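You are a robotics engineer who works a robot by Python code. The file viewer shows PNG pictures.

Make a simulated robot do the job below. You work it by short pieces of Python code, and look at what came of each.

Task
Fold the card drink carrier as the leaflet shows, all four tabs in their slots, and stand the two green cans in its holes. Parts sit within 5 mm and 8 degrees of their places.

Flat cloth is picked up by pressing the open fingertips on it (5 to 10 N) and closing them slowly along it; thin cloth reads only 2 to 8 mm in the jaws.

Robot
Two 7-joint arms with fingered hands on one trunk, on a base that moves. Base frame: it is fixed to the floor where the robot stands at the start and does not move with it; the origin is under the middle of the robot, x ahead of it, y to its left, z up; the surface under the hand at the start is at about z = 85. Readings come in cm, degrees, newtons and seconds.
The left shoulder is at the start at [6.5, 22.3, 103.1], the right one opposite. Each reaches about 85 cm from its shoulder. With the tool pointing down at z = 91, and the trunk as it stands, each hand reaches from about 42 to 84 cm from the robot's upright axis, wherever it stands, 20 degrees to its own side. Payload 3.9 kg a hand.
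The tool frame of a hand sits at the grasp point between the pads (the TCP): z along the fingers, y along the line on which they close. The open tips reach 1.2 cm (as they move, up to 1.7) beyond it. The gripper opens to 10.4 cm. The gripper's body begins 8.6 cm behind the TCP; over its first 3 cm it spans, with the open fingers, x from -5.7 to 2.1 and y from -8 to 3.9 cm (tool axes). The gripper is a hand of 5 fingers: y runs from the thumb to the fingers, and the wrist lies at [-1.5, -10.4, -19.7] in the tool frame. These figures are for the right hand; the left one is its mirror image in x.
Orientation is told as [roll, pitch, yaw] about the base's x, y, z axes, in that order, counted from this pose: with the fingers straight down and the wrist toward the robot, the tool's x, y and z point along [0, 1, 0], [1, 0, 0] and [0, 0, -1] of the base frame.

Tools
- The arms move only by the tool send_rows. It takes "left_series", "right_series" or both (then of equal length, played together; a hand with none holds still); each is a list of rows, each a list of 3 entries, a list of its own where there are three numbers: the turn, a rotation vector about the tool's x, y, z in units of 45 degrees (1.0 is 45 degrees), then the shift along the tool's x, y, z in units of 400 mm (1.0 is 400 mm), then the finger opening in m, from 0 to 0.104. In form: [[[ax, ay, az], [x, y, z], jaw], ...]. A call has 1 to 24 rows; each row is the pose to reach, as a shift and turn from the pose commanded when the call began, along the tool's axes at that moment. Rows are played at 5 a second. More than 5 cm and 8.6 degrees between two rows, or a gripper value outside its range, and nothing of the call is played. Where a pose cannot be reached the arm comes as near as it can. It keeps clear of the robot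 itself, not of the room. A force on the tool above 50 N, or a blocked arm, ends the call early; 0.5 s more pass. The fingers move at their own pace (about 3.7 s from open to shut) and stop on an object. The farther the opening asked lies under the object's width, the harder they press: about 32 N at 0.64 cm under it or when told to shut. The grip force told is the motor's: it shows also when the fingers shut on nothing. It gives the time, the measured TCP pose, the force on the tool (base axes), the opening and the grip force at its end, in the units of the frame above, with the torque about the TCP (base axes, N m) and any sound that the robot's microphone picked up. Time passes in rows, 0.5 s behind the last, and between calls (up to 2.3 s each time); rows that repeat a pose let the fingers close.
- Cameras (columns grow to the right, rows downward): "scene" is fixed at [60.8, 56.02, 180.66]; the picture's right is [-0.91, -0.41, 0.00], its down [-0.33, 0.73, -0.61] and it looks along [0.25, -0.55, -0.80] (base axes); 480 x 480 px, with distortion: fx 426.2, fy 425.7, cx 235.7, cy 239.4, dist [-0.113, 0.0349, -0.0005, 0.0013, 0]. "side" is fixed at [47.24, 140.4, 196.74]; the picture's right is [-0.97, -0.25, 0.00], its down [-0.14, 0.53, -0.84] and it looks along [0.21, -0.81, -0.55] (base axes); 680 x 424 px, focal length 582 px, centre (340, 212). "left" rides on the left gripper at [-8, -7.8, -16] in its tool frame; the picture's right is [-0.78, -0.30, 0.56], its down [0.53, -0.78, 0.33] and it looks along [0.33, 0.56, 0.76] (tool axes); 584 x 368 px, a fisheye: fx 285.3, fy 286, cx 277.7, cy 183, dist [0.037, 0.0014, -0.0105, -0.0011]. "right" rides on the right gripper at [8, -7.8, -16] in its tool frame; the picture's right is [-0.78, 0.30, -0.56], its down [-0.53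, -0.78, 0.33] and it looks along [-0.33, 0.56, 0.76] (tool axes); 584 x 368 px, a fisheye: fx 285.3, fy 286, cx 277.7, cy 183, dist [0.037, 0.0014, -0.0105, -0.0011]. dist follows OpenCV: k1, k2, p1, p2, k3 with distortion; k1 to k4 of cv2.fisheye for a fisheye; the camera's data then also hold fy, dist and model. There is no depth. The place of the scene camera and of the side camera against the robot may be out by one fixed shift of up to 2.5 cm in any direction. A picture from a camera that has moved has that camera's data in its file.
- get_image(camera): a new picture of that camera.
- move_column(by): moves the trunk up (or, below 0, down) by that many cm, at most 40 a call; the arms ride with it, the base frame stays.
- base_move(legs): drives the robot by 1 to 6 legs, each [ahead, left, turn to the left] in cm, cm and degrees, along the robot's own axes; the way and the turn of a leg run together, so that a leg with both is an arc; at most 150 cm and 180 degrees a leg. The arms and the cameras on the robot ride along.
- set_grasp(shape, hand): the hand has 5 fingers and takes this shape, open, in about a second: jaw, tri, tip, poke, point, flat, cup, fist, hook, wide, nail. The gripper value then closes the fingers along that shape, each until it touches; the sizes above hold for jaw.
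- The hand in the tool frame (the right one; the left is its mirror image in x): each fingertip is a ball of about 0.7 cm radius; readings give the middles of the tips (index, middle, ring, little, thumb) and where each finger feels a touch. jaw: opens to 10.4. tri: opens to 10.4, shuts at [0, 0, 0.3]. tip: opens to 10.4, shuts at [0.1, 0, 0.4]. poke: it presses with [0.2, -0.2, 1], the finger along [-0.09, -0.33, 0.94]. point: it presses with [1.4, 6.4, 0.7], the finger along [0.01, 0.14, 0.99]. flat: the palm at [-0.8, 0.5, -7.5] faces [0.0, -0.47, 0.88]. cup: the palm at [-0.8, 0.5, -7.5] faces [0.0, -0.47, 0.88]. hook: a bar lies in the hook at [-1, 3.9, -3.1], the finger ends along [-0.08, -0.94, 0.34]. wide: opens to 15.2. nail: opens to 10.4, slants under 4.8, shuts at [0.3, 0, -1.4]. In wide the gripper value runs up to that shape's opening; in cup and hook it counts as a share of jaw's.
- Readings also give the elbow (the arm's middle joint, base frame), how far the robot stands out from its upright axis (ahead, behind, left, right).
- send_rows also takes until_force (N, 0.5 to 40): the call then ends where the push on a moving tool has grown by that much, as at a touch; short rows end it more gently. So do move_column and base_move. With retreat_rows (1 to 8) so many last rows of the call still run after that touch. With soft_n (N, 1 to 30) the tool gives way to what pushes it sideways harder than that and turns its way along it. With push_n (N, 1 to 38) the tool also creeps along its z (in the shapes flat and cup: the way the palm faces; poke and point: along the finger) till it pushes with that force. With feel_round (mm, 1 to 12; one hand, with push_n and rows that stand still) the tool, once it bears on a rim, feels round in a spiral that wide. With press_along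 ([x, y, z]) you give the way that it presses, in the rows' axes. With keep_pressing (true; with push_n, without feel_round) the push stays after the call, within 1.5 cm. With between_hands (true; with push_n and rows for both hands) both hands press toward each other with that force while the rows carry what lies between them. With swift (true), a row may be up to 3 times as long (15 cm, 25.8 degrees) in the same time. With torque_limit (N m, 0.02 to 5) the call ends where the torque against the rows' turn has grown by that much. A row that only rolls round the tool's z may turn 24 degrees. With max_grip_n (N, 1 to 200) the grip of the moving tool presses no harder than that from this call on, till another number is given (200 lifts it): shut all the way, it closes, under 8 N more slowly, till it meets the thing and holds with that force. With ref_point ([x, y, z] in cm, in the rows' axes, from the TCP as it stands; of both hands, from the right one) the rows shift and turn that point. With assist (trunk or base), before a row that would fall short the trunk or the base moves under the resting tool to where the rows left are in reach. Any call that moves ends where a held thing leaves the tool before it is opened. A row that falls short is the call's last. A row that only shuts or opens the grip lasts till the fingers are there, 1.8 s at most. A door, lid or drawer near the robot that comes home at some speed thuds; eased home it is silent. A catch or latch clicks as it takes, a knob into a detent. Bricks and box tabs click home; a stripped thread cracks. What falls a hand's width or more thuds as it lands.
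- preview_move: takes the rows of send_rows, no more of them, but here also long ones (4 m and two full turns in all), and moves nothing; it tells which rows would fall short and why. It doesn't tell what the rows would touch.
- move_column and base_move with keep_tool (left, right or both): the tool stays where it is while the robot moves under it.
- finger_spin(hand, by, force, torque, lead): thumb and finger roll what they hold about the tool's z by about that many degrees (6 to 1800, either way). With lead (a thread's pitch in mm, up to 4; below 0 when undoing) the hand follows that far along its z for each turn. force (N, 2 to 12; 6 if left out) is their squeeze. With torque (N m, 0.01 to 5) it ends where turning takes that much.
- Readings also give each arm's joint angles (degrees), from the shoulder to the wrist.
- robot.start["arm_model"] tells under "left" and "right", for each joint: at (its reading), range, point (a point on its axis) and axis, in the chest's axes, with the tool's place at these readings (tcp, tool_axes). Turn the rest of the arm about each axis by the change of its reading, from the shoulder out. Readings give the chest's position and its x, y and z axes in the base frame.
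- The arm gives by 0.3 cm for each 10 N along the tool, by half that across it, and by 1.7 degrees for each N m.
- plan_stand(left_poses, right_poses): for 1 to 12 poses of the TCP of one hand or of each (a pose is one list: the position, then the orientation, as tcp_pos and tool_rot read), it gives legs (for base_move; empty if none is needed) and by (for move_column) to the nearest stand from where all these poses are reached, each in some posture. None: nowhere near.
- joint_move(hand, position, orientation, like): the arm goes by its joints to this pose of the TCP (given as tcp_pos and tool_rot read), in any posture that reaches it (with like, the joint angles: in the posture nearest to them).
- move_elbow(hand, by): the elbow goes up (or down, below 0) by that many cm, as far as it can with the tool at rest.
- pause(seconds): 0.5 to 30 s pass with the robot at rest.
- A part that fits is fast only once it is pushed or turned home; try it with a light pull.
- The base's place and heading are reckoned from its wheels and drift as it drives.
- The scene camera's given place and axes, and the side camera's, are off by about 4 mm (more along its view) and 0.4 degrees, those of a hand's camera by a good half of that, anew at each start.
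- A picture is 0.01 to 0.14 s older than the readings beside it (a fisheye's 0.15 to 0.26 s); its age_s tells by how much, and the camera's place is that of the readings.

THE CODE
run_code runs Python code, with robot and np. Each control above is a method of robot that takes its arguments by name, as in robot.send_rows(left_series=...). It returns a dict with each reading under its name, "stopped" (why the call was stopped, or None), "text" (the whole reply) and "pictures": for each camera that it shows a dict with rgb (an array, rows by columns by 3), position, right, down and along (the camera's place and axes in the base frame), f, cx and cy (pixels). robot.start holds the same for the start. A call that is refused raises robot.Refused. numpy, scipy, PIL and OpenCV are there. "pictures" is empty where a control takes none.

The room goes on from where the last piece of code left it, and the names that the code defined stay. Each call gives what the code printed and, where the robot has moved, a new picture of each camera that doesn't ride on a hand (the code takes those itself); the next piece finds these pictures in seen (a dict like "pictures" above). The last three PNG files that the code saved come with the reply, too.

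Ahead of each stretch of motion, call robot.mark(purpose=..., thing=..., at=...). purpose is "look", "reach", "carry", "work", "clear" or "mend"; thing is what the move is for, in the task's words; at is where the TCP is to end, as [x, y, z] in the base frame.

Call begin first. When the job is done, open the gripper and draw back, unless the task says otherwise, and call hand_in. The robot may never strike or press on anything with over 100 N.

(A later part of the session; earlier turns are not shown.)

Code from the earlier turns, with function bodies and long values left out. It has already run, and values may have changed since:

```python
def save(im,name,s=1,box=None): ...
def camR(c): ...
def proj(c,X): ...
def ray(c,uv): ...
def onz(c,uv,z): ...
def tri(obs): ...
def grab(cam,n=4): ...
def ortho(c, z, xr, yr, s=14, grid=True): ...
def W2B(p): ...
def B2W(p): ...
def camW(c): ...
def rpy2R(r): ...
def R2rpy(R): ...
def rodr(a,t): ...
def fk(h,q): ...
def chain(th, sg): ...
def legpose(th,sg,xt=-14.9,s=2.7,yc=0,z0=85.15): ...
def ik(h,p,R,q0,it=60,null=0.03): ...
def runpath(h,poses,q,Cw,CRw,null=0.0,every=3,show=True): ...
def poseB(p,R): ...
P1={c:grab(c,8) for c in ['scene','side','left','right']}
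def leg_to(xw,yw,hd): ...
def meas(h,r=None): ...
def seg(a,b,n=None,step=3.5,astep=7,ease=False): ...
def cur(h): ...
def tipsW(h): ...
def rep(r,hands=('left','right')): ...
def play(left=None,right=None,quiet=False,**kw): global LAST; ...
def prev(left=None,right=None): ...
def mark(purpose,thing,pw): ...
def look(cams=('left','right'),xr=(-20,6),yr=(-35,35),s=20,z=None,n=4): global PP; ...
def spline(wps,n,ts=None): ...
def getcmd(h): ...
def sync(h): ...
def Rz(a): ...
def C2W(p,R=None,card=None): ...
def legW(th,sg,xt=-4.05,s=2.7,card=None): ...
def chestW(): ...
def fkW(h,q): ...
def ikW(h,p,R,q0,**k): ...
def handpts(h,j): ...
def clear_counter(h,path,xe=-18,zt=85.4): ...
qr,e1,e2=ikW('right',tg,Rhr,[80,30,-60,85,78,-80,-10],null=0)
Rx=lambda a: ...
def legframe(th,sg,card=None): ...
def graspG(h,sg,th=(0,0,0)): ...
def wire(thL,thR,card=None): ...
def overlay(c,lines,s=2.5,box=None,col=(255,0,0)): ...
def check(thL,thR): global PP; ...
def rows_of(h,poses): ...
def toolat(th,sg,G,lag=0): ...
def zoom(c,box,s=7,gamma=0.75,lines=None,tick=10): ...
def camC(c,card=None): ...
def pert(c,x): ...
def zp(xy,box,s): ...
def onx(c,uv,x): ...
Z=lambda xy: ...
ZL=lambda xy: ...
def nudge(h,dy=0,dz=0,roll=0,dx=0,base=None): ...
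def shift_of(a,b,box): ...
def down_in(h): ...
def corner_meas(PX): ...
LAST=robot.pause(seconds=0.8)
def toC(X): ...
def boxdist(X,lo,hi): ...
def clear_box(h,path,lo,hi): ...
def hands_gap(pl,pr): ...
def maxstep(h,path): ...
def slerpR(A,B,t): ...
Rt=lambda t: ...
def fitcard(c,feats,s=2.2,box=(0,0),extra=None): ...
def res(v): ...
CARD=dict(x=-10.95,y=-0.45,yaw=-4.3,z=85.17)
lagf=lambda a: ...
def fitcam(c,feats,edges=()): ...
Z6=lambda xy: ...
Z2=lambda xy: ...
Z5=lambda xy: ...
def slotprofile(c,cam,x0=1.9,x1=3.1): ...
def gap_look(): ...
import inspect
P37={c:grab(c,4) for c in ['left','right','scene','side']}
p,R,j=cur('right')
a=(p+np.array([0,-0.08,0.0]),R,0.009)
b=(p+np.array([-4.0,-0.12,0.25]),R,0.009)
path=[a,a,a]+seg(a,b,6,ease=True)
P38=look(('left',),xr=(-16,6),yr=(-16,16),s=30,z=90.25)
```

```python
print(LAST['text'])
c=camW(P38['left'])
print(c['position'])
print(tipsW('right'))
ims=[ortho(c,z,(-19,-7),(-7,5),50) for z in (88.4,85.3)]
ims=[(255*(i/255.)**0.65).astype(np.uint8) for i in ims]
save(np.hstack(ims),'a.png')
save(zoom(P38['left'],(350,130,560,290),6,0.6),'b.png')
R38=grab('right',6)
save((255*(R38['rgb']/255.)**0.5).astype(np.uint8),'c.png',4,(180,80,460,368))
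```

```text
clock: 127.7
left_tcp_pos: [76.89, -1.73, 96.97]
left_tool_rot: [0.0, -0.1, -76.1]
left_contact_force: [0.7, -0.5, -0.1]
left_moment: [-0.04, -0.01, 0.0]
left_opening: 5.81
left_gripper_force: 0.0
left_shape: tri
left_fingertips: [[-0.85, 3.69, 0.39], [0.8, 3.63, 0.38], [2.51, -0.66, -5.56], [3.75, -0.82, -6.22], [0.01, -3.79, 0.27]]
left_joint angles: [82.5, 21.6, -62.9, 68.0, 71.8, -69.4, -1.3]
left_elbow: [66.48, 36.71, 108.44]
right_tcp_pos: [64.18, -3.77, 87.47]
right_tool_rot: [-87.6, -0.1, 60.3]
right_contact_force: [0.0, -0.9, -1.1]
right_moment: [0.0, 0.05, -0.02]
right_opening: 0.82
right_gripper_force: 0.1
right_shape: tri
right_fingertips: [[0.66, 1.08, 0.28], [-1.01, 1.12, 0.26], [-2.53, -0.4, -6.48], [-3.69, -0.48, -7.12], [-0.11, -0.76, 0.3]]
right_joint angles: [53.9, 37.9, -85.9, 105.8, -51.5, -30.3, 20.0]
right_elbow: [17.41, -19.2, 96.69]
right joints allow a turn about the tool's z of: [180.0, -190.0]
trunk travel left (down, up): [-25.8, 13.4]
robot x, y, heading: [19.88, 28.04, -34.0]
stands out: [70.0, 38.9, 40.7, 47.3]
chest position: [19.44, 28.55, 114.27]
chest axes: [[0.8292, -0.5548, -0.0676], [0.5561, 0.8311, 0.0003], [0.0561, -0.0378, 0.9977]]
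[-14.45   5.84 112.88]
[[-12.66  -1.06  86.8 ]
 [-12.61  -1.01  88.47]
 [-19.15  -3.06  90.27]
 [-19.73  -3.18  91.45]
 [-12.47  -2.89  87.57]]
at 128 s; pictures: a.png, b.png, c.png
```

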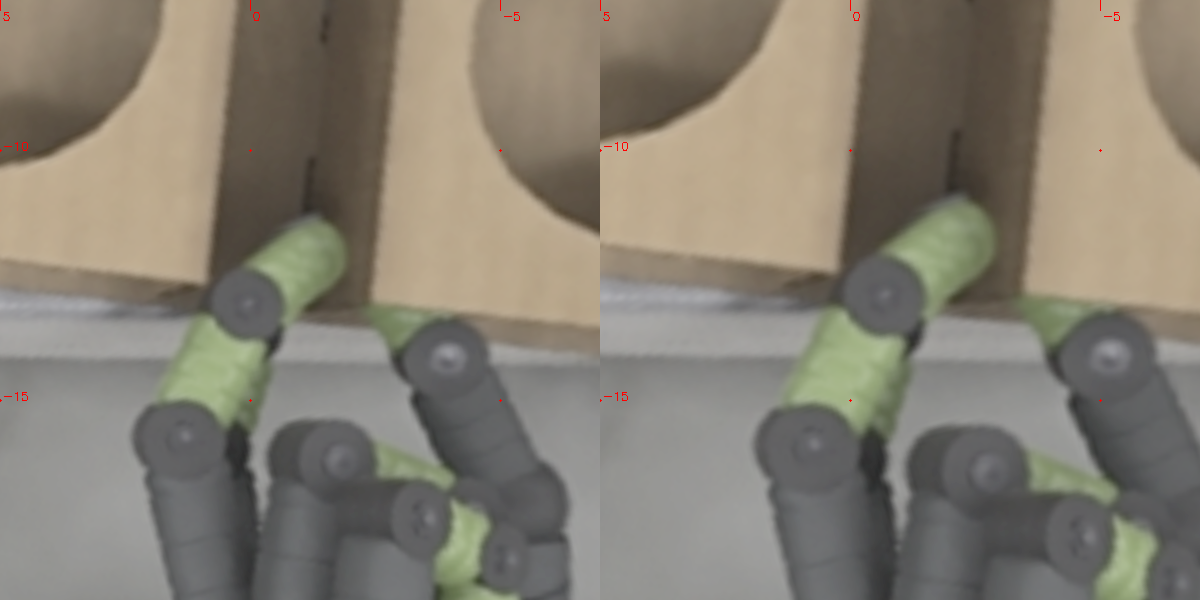

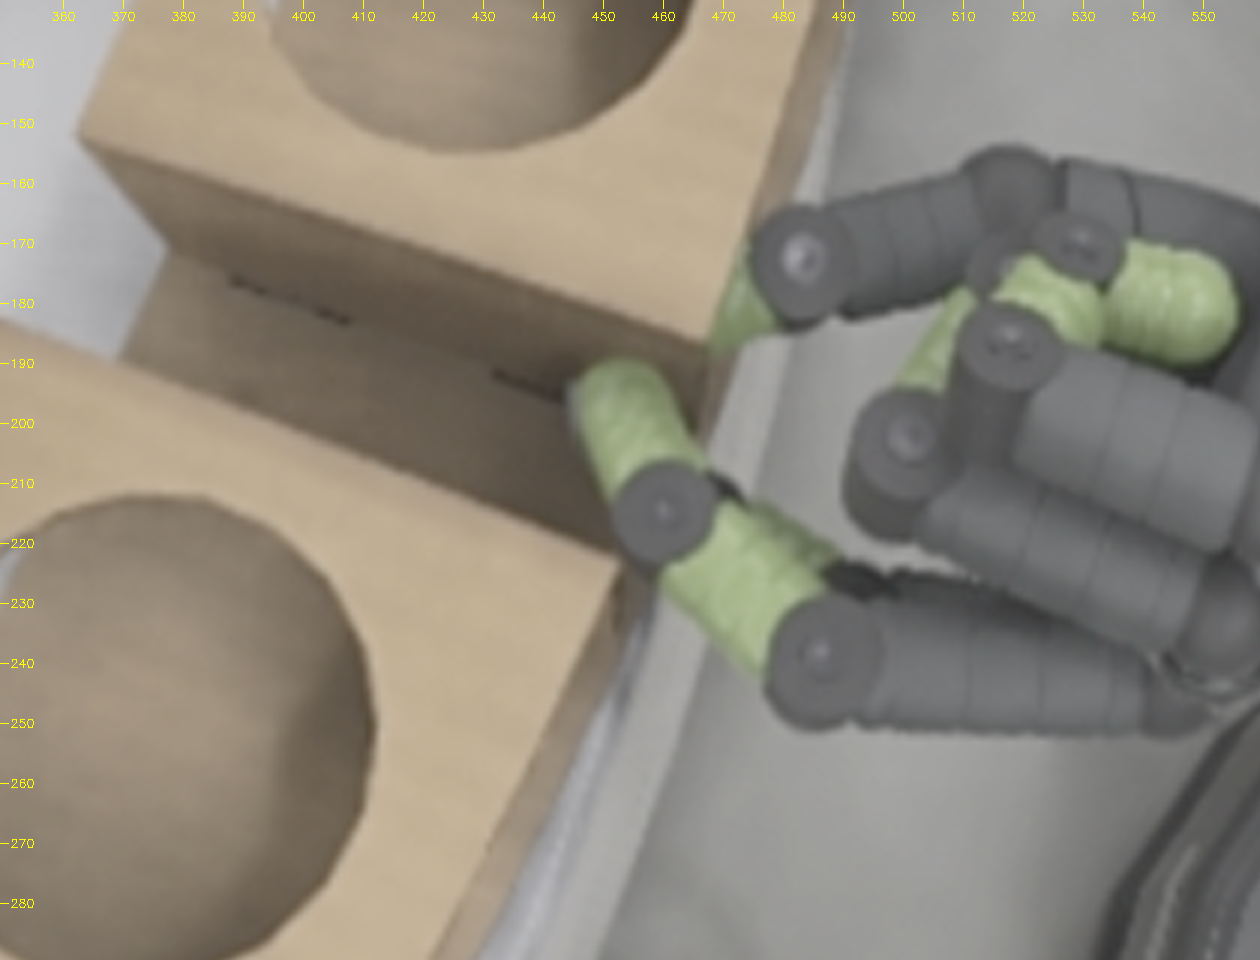

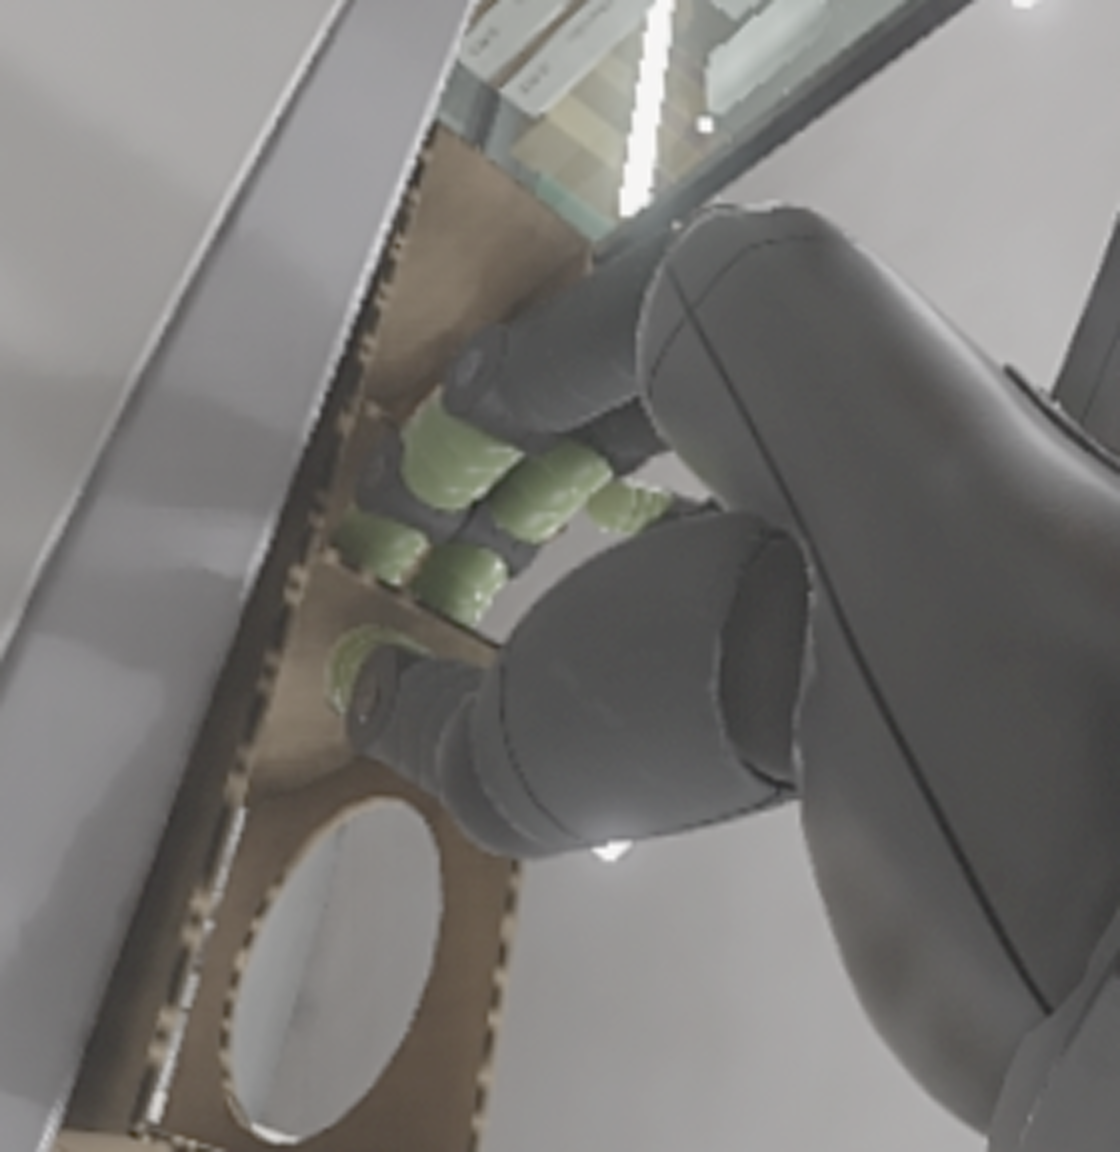

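```python
p,R,j=cur('right')
a=(p+np.array([0,0,-0.08]),R,0.0)
b=(p+np.array([4.1,0.2,-0.12]),Rz(2.5)@R,0.0)
mark('mend','drink carrier, slid back from the edge',b[0])
path=[a,a]+seg(a,b,7,ease=True)
o1=(b[0],b[1],0.012); o2=(b[0]+np.array([0,-0.15,0]),b[1],0.02); o3=(b[0]+np.array([0,-0.38,0.05]),b[1],0.02)
r=play(right=path,max_grip_n=8)
mark('clear','inner flap of the drink carrier',b[0]+np.array([-4,-0.3,0.2]))
r=play(right=[o1,o1,o2,o3])
print(r['right_fingertips'],r.get('right_touch'))
P39=look(('left',),xr=(-16,6),yr=(-16,16),s=30,z=90.25)
c=camW(P39['left'])
ims=[ortho(c,z,(-15,-3),(-7,5),50) for z in (88.4,85.3)]
save(np.hstack([(255*(i/255.)**0.65).astype(np.uint8) for i in ims]),'b.png')
print(tipsW('right'))
```

```text
t 130.7 stopped: None
left pW [-3.46  6.69 96.97] rpyW [  0.   -0.1 -41.9] dcmd [-0.13  0.07  0.07] drot [-0.1 -0.1 -0.1] F [ 0.03 -0.22 -0.1 ] M [-0.01 -0.04 -0.02] open 5.81 grip 0.1 q [82.4, 21.7, -62.9, 68.0, 71.7, -69.3, -1.3]
right pW [-8.84 -1.96 87.61] rpyW [-87.7  -0.1  97.1] dcmd [-0.2  -0.18  0.15] drot [-0.1  0.1 -0. ] F [ 0.41  0.28 -0.5 ] M [-0.01 -0.01  0.  ] open 0.0 grip 8.0 q [54.6, 35.2, -82.0, 96.7, -58.5, -20.9, 28.5]
  > right_touch: [[0.82, 0.22, 0.34], [-0.82, 0.19, 0.3], -, -, [-0.21, -0.02, 0.38]]
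  > right joints allow a turn about the tool's z of: [10.0, -210.0]
t 132.7 stopped: None
left pW [-3.45  6.68 96.96] rpyW [  0.   -0.1 -41.9] dcmd [-0.12  0.05  0.06] drot [-0.1 -0.1 -0.1] F [-0.37  1.44  0.1 ] M [-0.01 -0.03  0.  ] open 5.81 grip 0.0 q [82.4, 21.6, -62.9, 68.0, 71.7, -69.3, -1.3]
right pW [-8.7  -2.21 87.5 ] rpyW [-87.6  -0.1  97. ] dcmd [-0.06 -0.06 -0.01] drot [-0.1  0.2 -0.1] F [ 0.37 -0.72 -0.2 ] M [ 0.01  0.02 -0.01] open 1.69 grip 0.0 q [54.4, 35.8, -81.6, 96.9, -58.8, -20.5, 28.9]
  > right joints allow a turn about the tool's z of: [10.0, -210.0]
[[0.94, 1.71, 0.42], [-0.96, 1.74, 0.51], [-2.48, -0.65, -5.54], [-3.64, -0.75, -6.16], [0.0, -1.76, 0.36]] None
[[ -8.53  -0.47  86.55]
 [ -8.37  -0.42  88.44]
 [-14.01  -3.52  90.21]
 [-14.57  -3.7   91.39]
 [ -8.13  -3.92  87.48]]
at 133 s; pictures: scene, side, a.png, b.png
```

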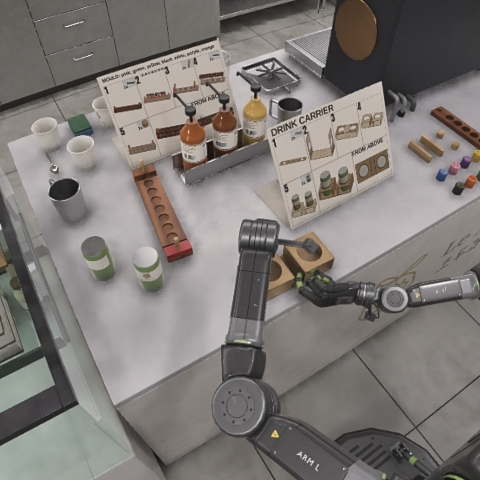

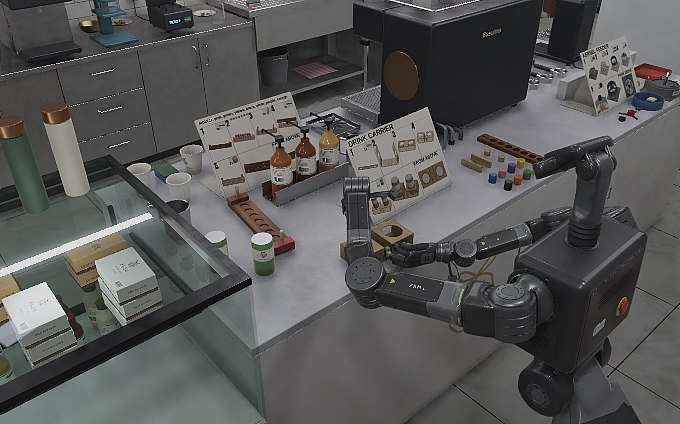

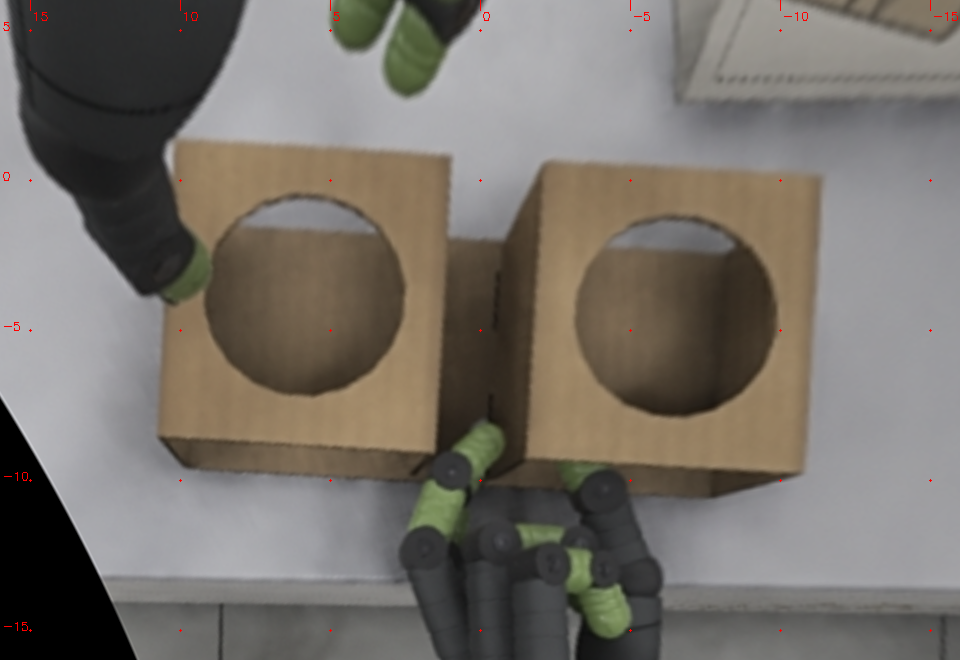

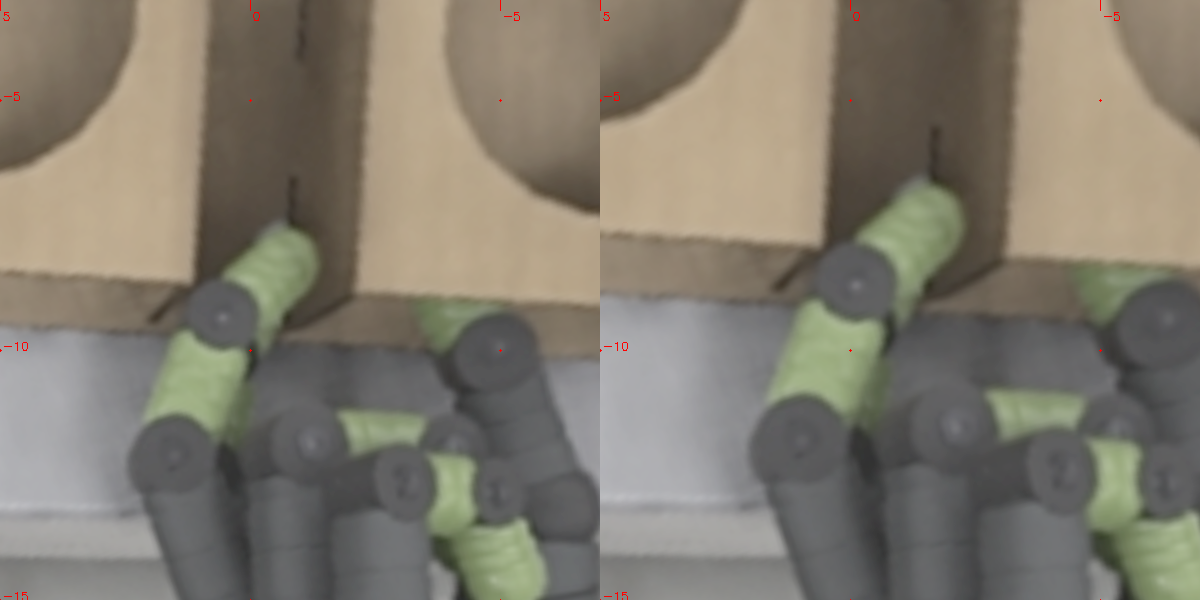

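```python
a=cur('right')
b=(a[0]+np.array([-4.0,0.2,0.4]),a[1],0.02)
mark('clear','inner flap of the drink carrier',b[0])
r=play(right=seg(a,b,5,ease=True))
P40=look(('left',),xr=(-16,6),yr=(-16,16),s=30,z=90.25,n=8)
save(zoom(P40['left'],(250,60,480,330),5,0.6),'b.png')
```

```text
t 134.1 stopped: None
left pW [-3.45  6.68 96.97] rpyW [  0.   -0.1 -41.9] dcmd [-0.12  0.06  0.07] drot [-0.1 -0.1 -0.1] F [-0.56  0.47  0.  ] M [0.01 0.01 0.03] open 5.81 grip 0.0 q [82.4, 21.6, -62.9, 68.0, 71.7, -69.3, -1.3]
right pW [-12.68  -1.84  87.82] rpyW [-87.6  -0.1  97. ] dcmd [-0.04  0.12 -0.09] drot [-0.1  0.2 -0.1] F [0.02 0.86 0.2 ] M [-0.01  0.02  0.01] open 1.69 grip 0.1 q [53.9, 38.4, -84.7, 105.0, -53.5, -26.2, 22.3]
  > right joints allow a turn about the tool's z of: [180.0, -190.0]
at 134 s; pictures: scene, side, a.png, b.png
```

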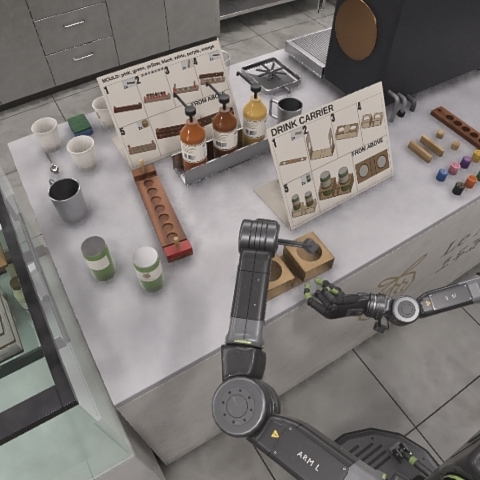

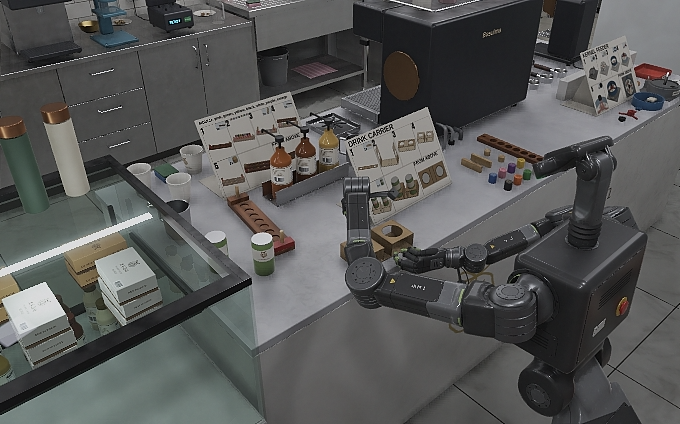

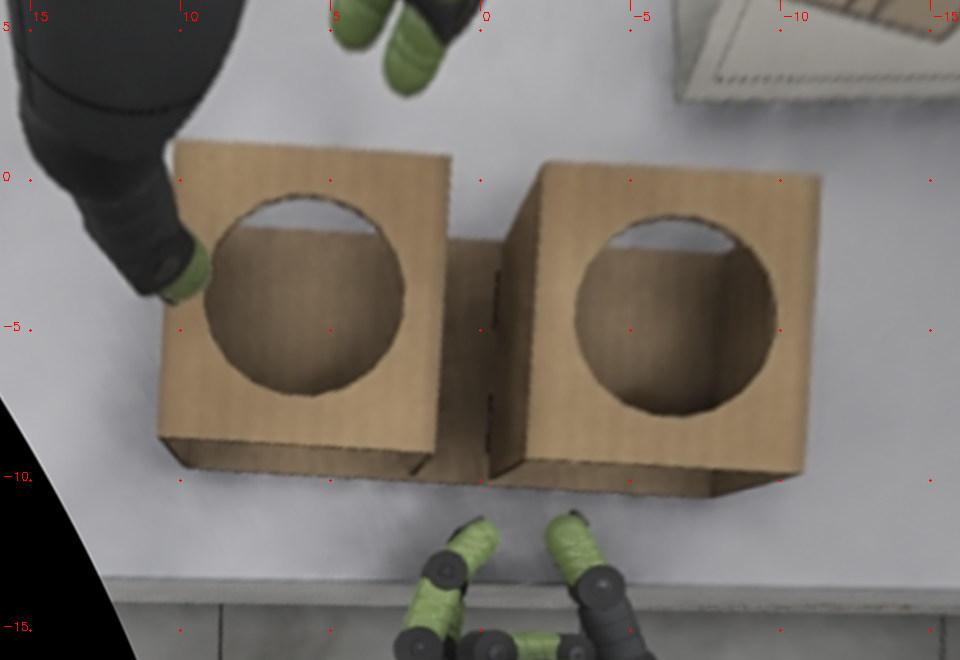

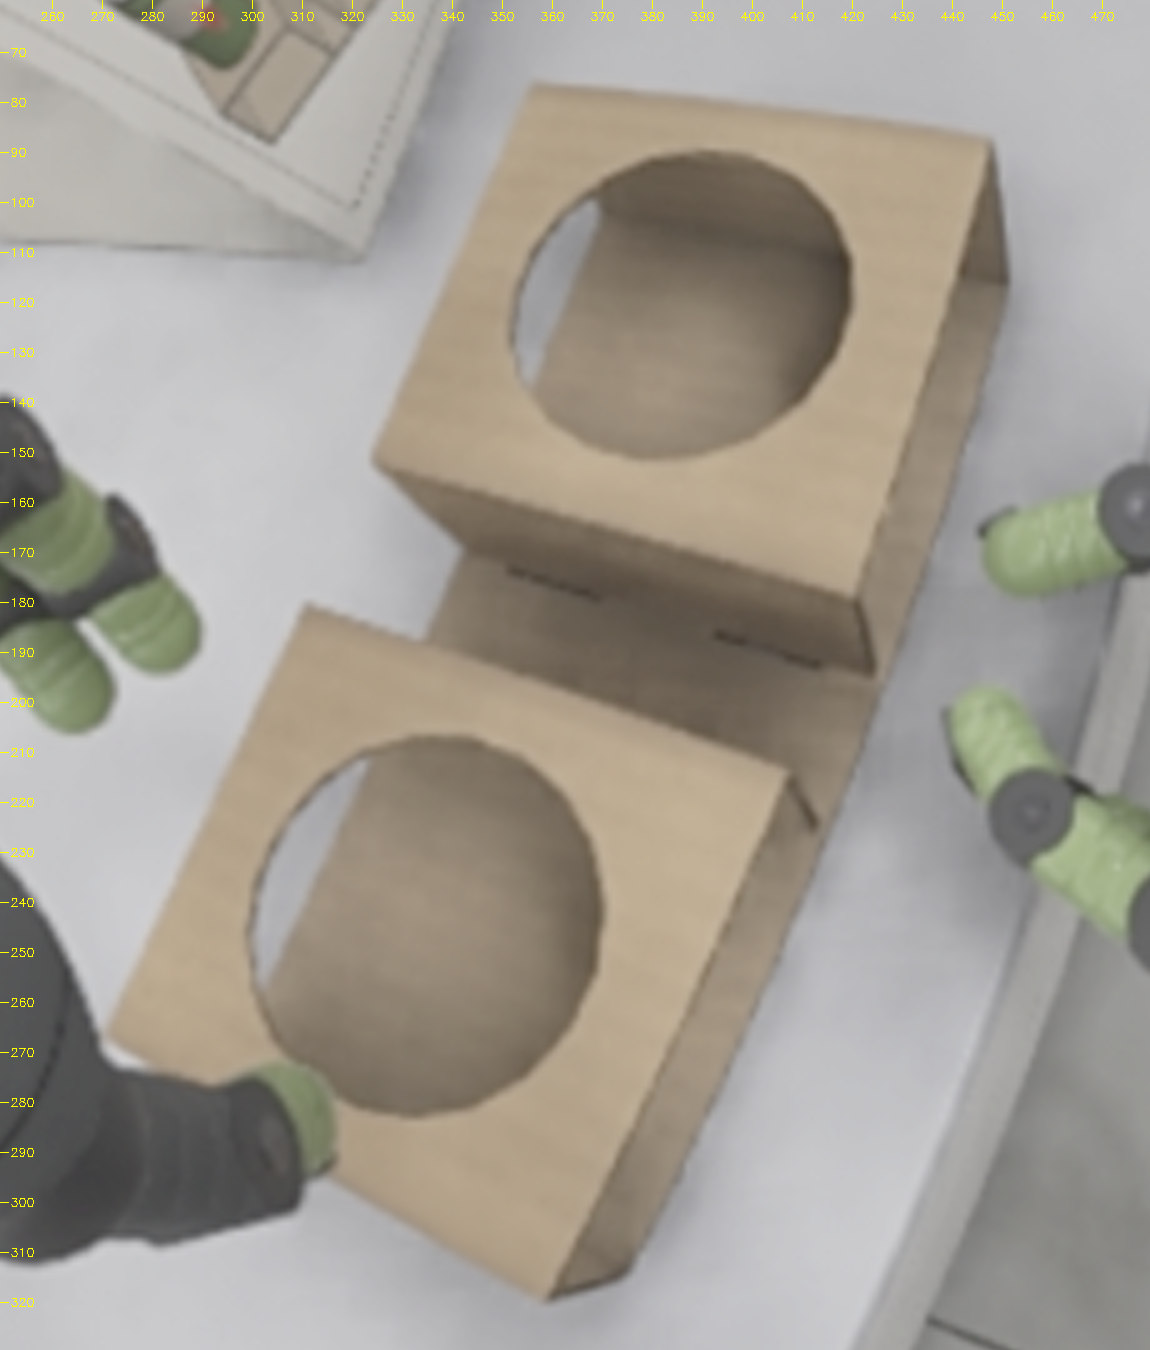

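```python
CARD.update(x=-4.16,y=-0.35,yaw=-3.3); print(CARD)
S=grab('scene',8); D=grab('side',8); S40,D40=S,D
save(zoom(S,(70,225,200,305),9,0.9),'a.png')
save(zoom(D,(190,215,310,290),9,0.9),'b.png')
save(zoom(S,(265,85,400,230),8,0.9),'c.png')
print(robot.start['arm_model'])
```

```text
{'x': -4.16, 'y': -0.35, 'yaw': -3.3, 'z': 85.17}
{'left': {'at': [121.85, 42.03, -55.92, 107.64, 84.69, -115.27, 60.77], 'range': [[-66.0, 170.0], [-23.0, 147.0], [-147.0, 147.0], [2.0, 144.0], [-164.0, 164.0], [-115.0, 115.0], [-172.0, 172.0]], 'point': [[3.77, 15.38, 0.03], [3.77, 22.33, 0.03], [9.96, 28.91, 3.89], [24.76, 43.04, 14.44], [25.82, 36.31, 21.6], [25.3, 20.08, 34.22], [29.4, 20.08, 30.56]], 'axis': [[0.0, -1.0, 0.0002], [-0.5295, 0.0002, 0.8483], [-0.6301, -0.6696, -0.3931], [0.7568, -0.4164, -0.5039], [0.0254, 0.789, -0.6139], [-0.5802, -0.4884, -0.6518], [-0.747, 0.0002, 0.6648]], 'slides': [False, False, False, False, False, False, False], 'tcp': [39.41, 18.58, 16.93], 'tool_axes': [[0.0, 1.0, -0.0003], [0.9805, 0.0, 0.1964], [0.1964, -0.0003, -0.9805]]}, 'right': {'at': [116.73, 43.69, -53.6, 88.22, -107.02, 109.9, -143.42], 'range': [[-66.0, 170.0], [-23.0, 147.0], [-147.0, 147.0], [2.0, 144.0], [-164.0, 164.0], [-115.0, 115.0], [-172.0, 172.0]], 'point': [[3.77, -15.33, 0.03], [3.77, -22.28, 0.04], [10.11, -29.07, 3.25], [25.36, -43.74, 12.3], [29.03, -39.73, 20.56], [34.13, -28.21, 36.81], [38.23, -28.21, 33.15]], 'axis': [[0.0, -1.0, 0.0002], [0.4517, -0.0002, -0.8922], [0.6451, -0.6907, 0.3268], [-0.7293, -0.429, 0.533], [0.2479, 0.5605, 0.7902], [-0.3964, 0.8029, -0.4452], [0.7469, 0.0001, -0.6649]], 'slides': [False, False, False, False, False, False, False], 'tcp': [48.24, -26.71, 19.51], 'tool_axes': [[-0.0002, 1.0, -0.0001], [0.9805, 0.0002, 0.1963], [0.1963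, -0.0001, -0.9805]]}}
at 134 s; pictures: a.png, b.png, c.png
```

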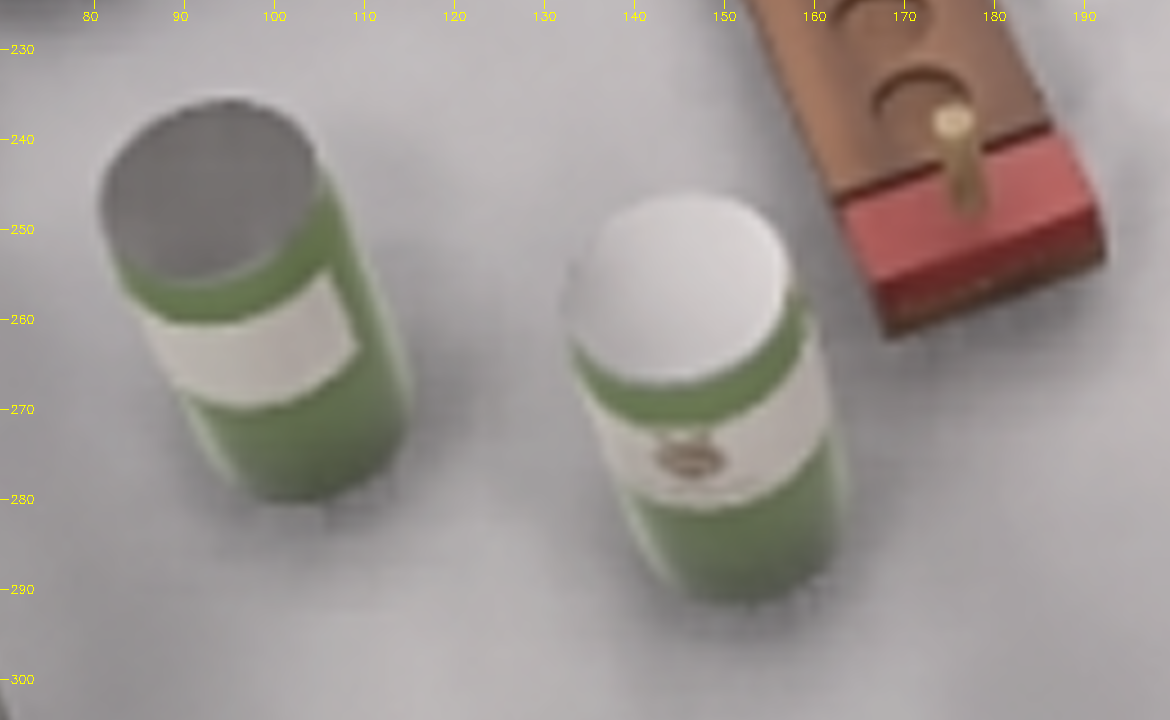

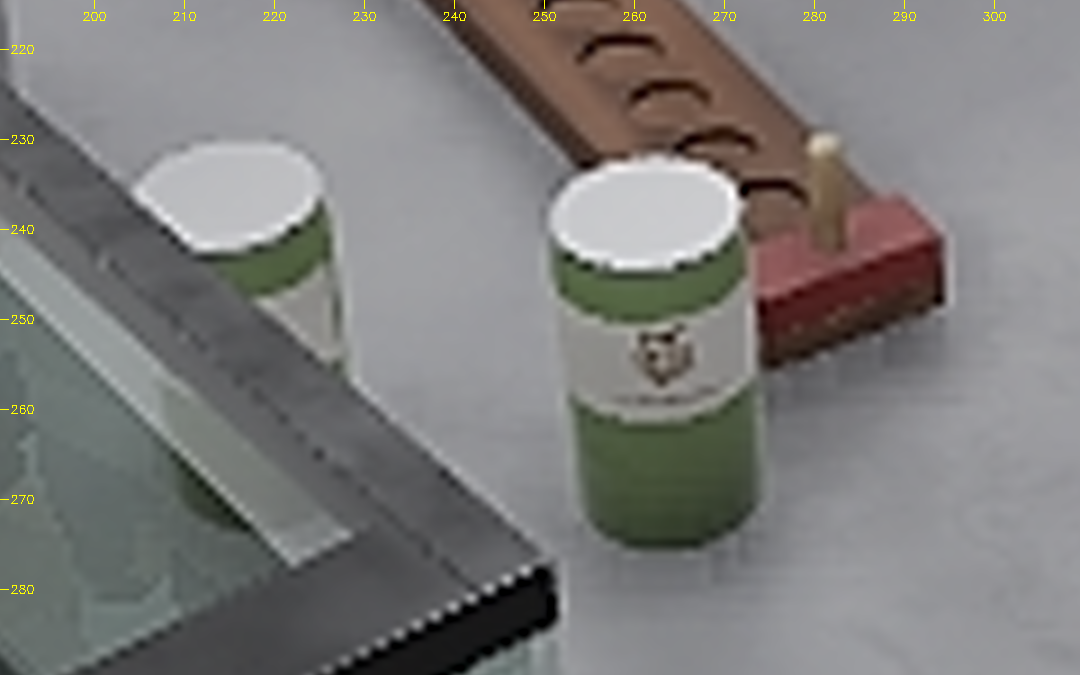

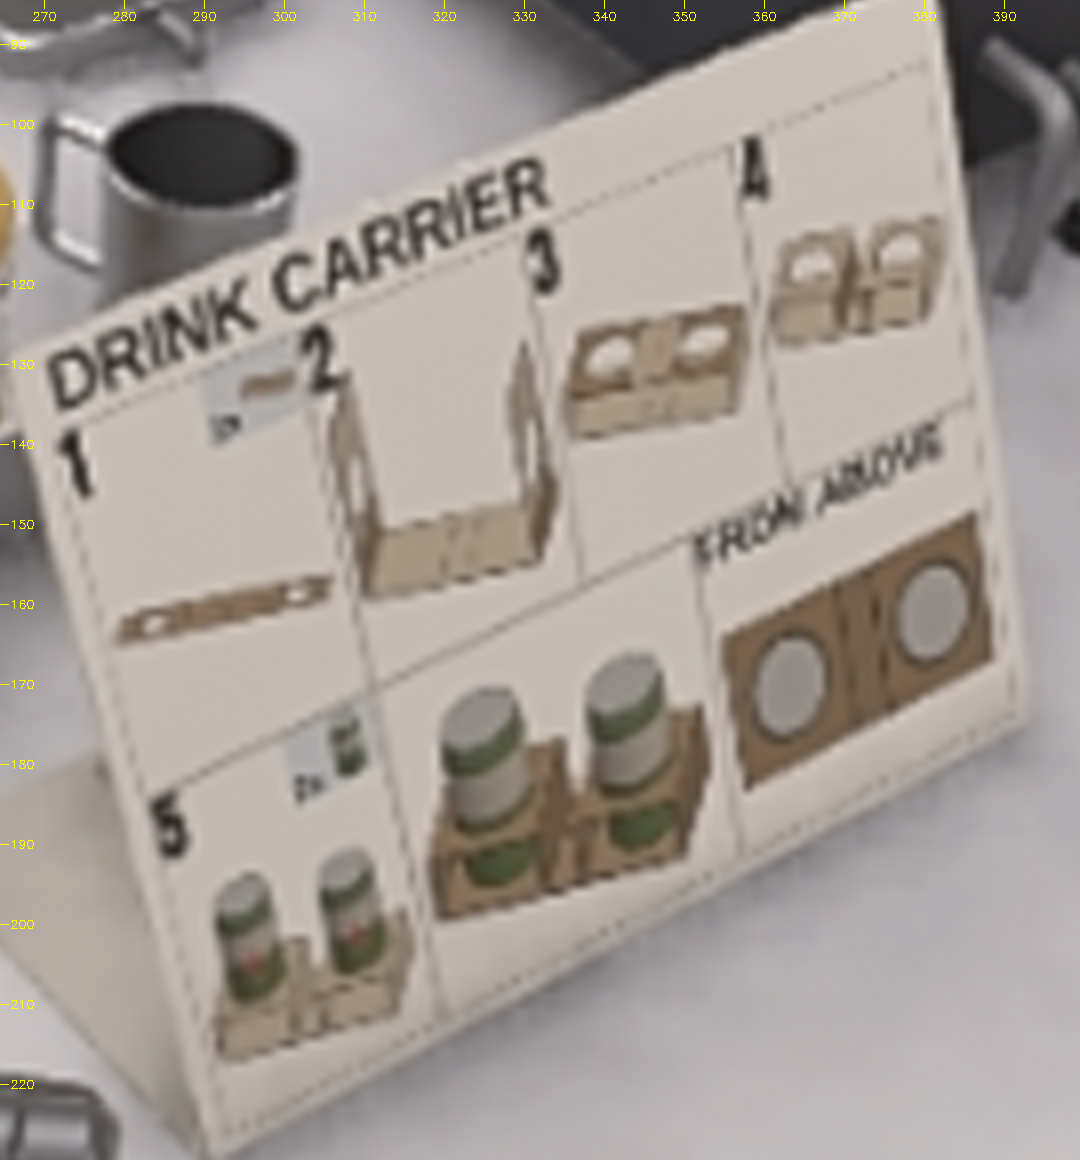

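```python
cs,cd=camW(S40),camW(D40)
print('A',tri([(cs,(144.7,256.4)),(cd,(261.4,238.1))]))
print('B',tri([(cs,(92.6,245.9)),(cd,(214.9,236.3))]))
print('peg',tri([(cs,(70+953/9-.5,225+120/9-.5)),(cd,(190+824/9-.5,215+143/9-.5))]))
print('mould corner bottom',tri([(cs,(70+1105/9-.5,225+262/9-.5)),(cd,(190+944/9-.5,215+303/9-.5))]))
def ring(c,r,z,n=48): 
    t=np.linspace(0,2*np.pi,n+1); X=np.c_[c[0]+r*np.cos(t),c[1]+r*np.sin(t),np.full(n+1,z)]; return [(X[i],X[i+1]) for i in range(n)]
L=ring((-4.52,-6.53),3.35,90.25)+ring((-3.8,5.83),3.35,90.25)
save(zoom(S40,(255,220,350,305),10,0.9,L),'a.png')
save(zoom(D40,(335,205,430,275),10,0.9,L),'b.png')
save(np.vstack([P1['left']['rgb'],P1['right']['rgb']]),'c.png',2)
```

```text
A (array([11.85, 33.34, 97.02]), [0.17358052371553734, 0.17358052371553906])
B (array([21.45, 43.18, 97.17]), [0.15252358178642086, 0.15252358178643186])
peg (array([15.92, 23.48, 93.1 ]), [0.18837372486082593, 0.18837372486081683])
mould corner bottom (array([14.23, 20.06, 85.5 ]), [0.2458338203211601, 0.24583382032114542])
at 134 s; pictures: a.png, b.png, c.png
```

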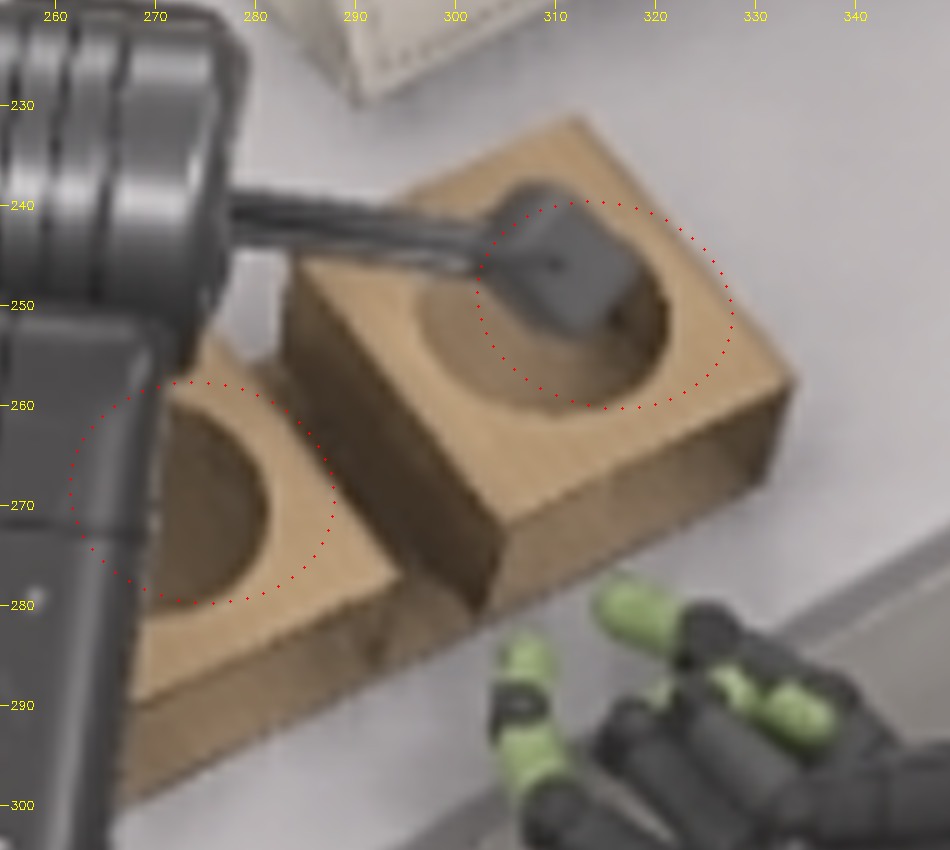

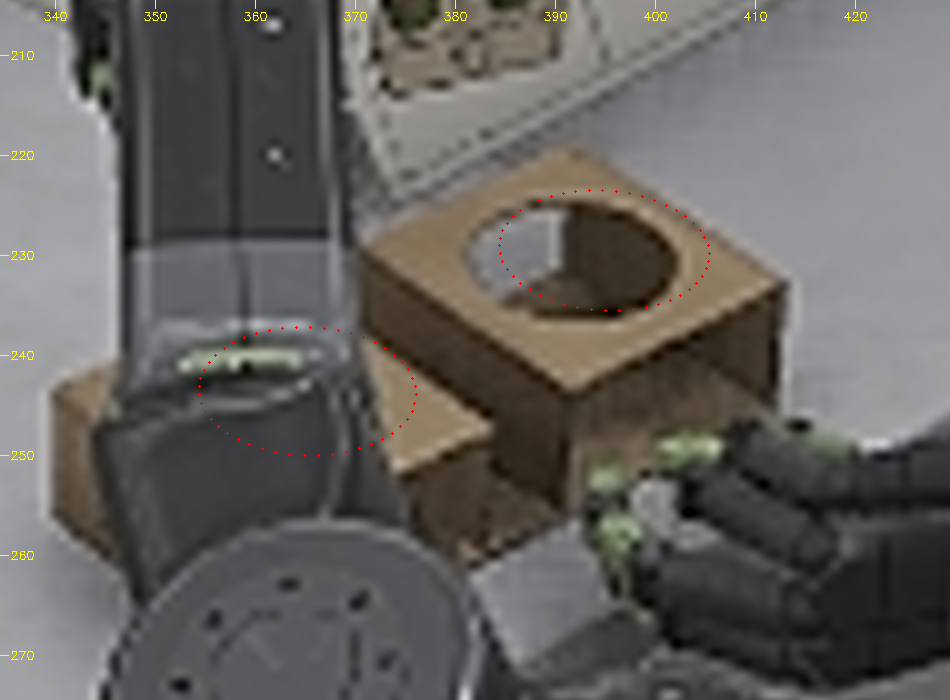

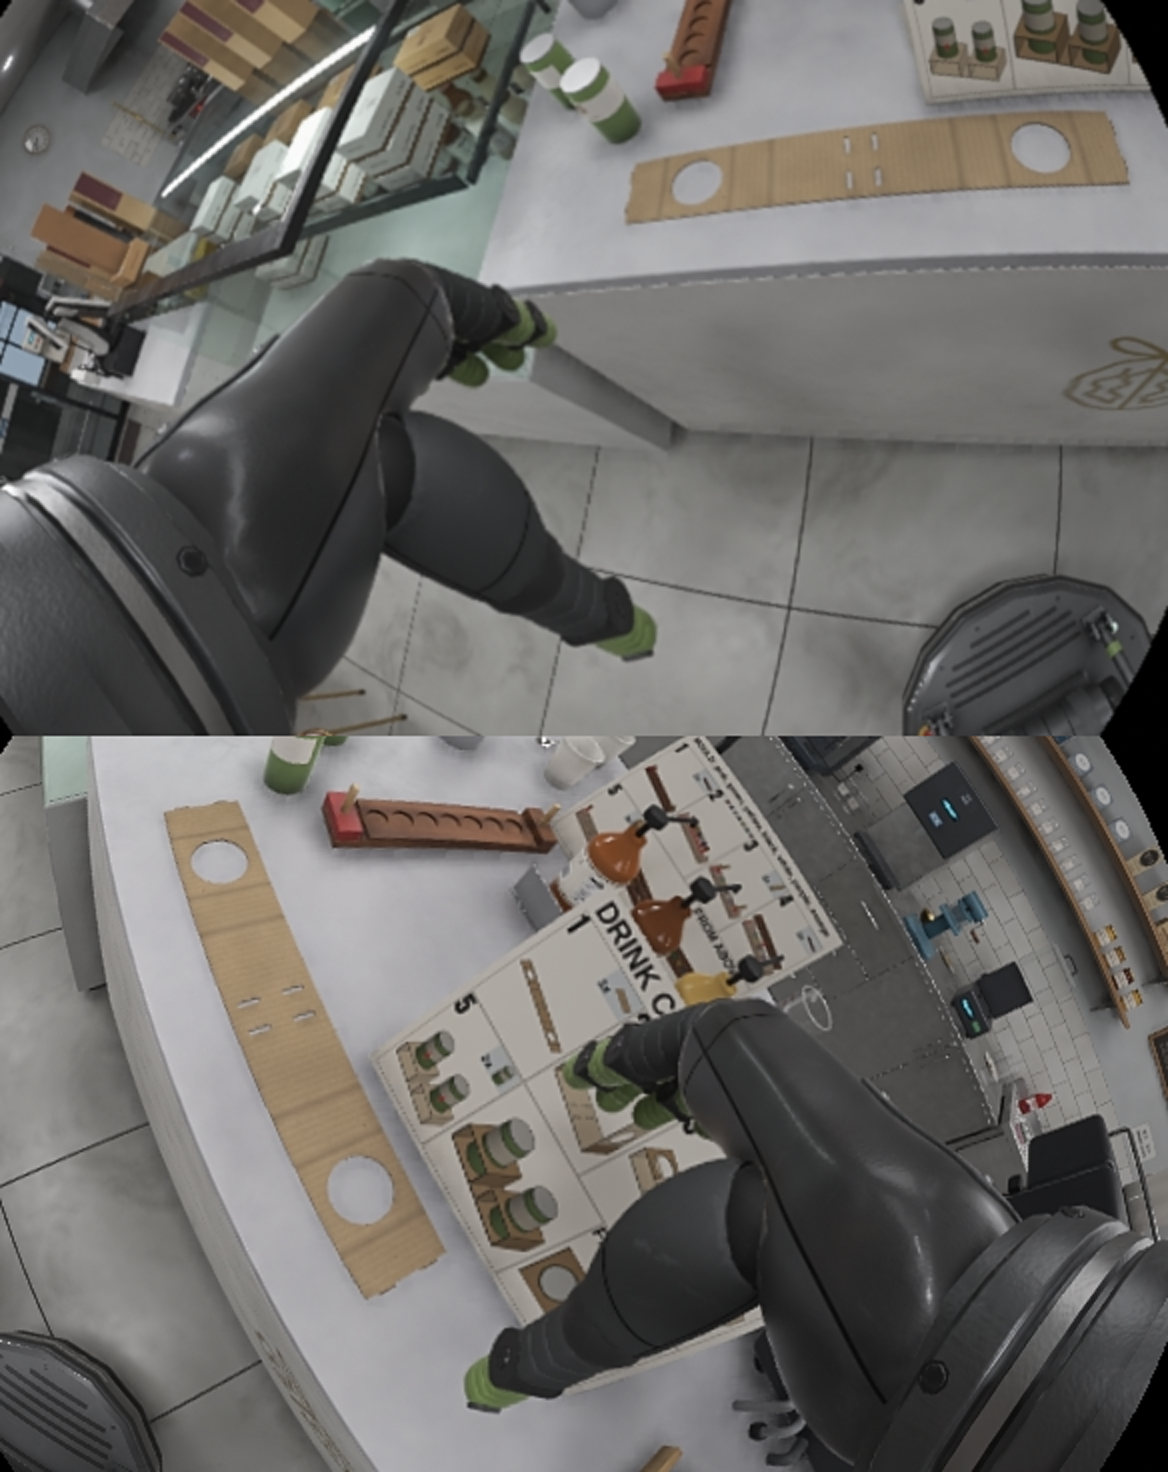

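```python
X,e=tri([(cs,(308.9,250.6)),(cd,(391.8,230.4))]); print('hole',X,e)
off=np.array([-4.52,-6.53,90.25])-X; print(off)
CA=np.array([11.85,33.34,97.02])+off; CB=np.array([21.45,43.18,97.17])+off; print(CA,CB)
cl=camW(P1['left']); print(onz(cl,(291,38.5),CA[2]),onz(cl,(269.5,26),CB[2]))
print('case corner top',tri([(cd,(251,277)),(cs,(77,403))]))
print(onz(cs,(116,404),85.5), onz(cs,(8,143),85.5))
print('diam',np.linalg.norm(onz(cs,(132.2,258),97)-onz(cs,(157.3,254.7),97)))
print(chestW()); print(B2W([*LAST['robot x, y, heading'][:2],0]))
for h in ['left','right']:
    q=LAST[h+'_joint angles']; print(h,fkW(h,q)[0],'\n',fkW(h,q)[2], B2W(LAST[h+'_elbow']))
# base front edge
print(onz(cs,(370,430),25), onz(cs,(370,430),20))
print(onz(cs,(163,465),0),onz(cs,(460,292),0))
```

```text
hole [-4.1  -5.17 90.32] [0.2649872795591937, 0.2649872795592007]
[-0.42 -1.36 -0.07]
[11.43 31.98 96.95] [21.03 41.82 97.1 ]
[11.57 31.79 96.95] [20.71 41.13 97.1 ]
case corner top (array([-20.67,  56.73, 114.98]), [0.19238622000230443, 0.19238622000230002])
[-12.73  54.08  85.5 ] [91.42 53.84 85.5 ]
diam 6.066440915878688
(array([-68.02,  -0.69, 114.36]), array([[ 1.  , -0.01,  0.07],
       [ 0.01,  1.  ,  0.  ],
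       [-0.07,  0.  ,  1.  ]]))
[-67.35  -0.74   0.  ]
left [-3.58  6.59 97.29] 
 [[-64.37  14.71 114.14]
 [-64.42  21.66 114.14]
 [-55.49  25.35 112.35]
 [-33.81  32.3  108.92]
 [-25.4   27.57 111.07]
 [-10.45  14.73 116.95]
 [ -7.97  12.51 112.58]] [-34.1   32.63 108.83]
right [-12.81  -1.83  88.09] 
 [[-64.15 -16.   114.13]
 [-64.09 -22.95 114.14]
 [-58.13 -29.01 109.21]
 [-43.17 -41.58  97.05]
 [-38.3  -33.48  94.13]
 [-31.03 -14.63  90.34]
 [-27.09 -10.8   90.18]] [-43.38 -41.65  97.08]
[-44.7  -12.62  25.  ] [-44.55 -14.48  20.  ]
[-11.44  55.46   0.  ] [ -19.29 -104.78    0.  ]
at 134 s; pictures: none, as the robot has not moved
```

```python
CA=np.array([11.5,31.9,96.9]); CB=np.array([21.0,41.7,96.9])
bt=np.array([-45.5,-6.0,0]); db=bt-B2W([*LAST['robot x, y, heading'][:2],0]); print(db,leg_to(bt[0],bt[1],0.2))
l0=cur('left'); l1=(CA+np.array([0,0,6.0])-db,rpy2R([0,0,15]),0.09)
r0=cur('right'); r1=(np.array([-7,-33,98.])-db,rpy2R([-40,0,88]),0.02)
rm=(r0[0]+np.array([-6,-3,3.0]),slerpR(r0[1],r1[1],0.15),0.02)
N=14
pl=seg(l0,l1,N,ease=True); pr=spline([r0,rm,r1],N)
print(maxstep([l0]+pl),maxstep([r0]+pr))
rr=prev(left=pl,right=pr); print(list(rr.keys()))
q=np.array(LAST['left_joint angles'])
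for p,R,j in pl: q,e1,e2=ikW('left',p,R,q,it=15,null=0.003)
print('hoverA',q,e1,fkW('left',q)[2][3]+db)
for name,p,yw in [('A',CA+[0,0,-1.5],15),('HR',[-4.5,-6.5,102],-35),('HRd',[-4.5,-6.5,95.6],-35),('mid',[8,18,104],-5),('Bh',CB+[0,0,5],25),('B',CB+[0,0,-1.5],25),('mid',[8,24,104],-5),('HL',[-3.8,5.8,102],-30)]:
    q,e1,e2=ikW('left',np.array(p)-db,rpy2R([0,0,yw]),q,it=30,null=0.003); P_=fkW('left',q)[2]
    print(name,q.round(),round(e1,2),P_[3]+db,np.linalg.norm(P_[5]-P_[1]).round(1))
print(clear_counter('right',pr,-13.4,85.05))
```

```text
[21.85 -5.26  0.  ] [21.829265590118744, -5.332592265725491, 0.0]
Traceback (most recent call last):
  File "code70", line 8, in <module>
    print(maxstep([l0]+pl),maxstep([r0]+pr))
          ~~~~~~~^^^^^^^^^
TypeError: maxstep() missing 1 required positional argument: 'path'
at 134 s; pictures: none, as the robot has not moved
```

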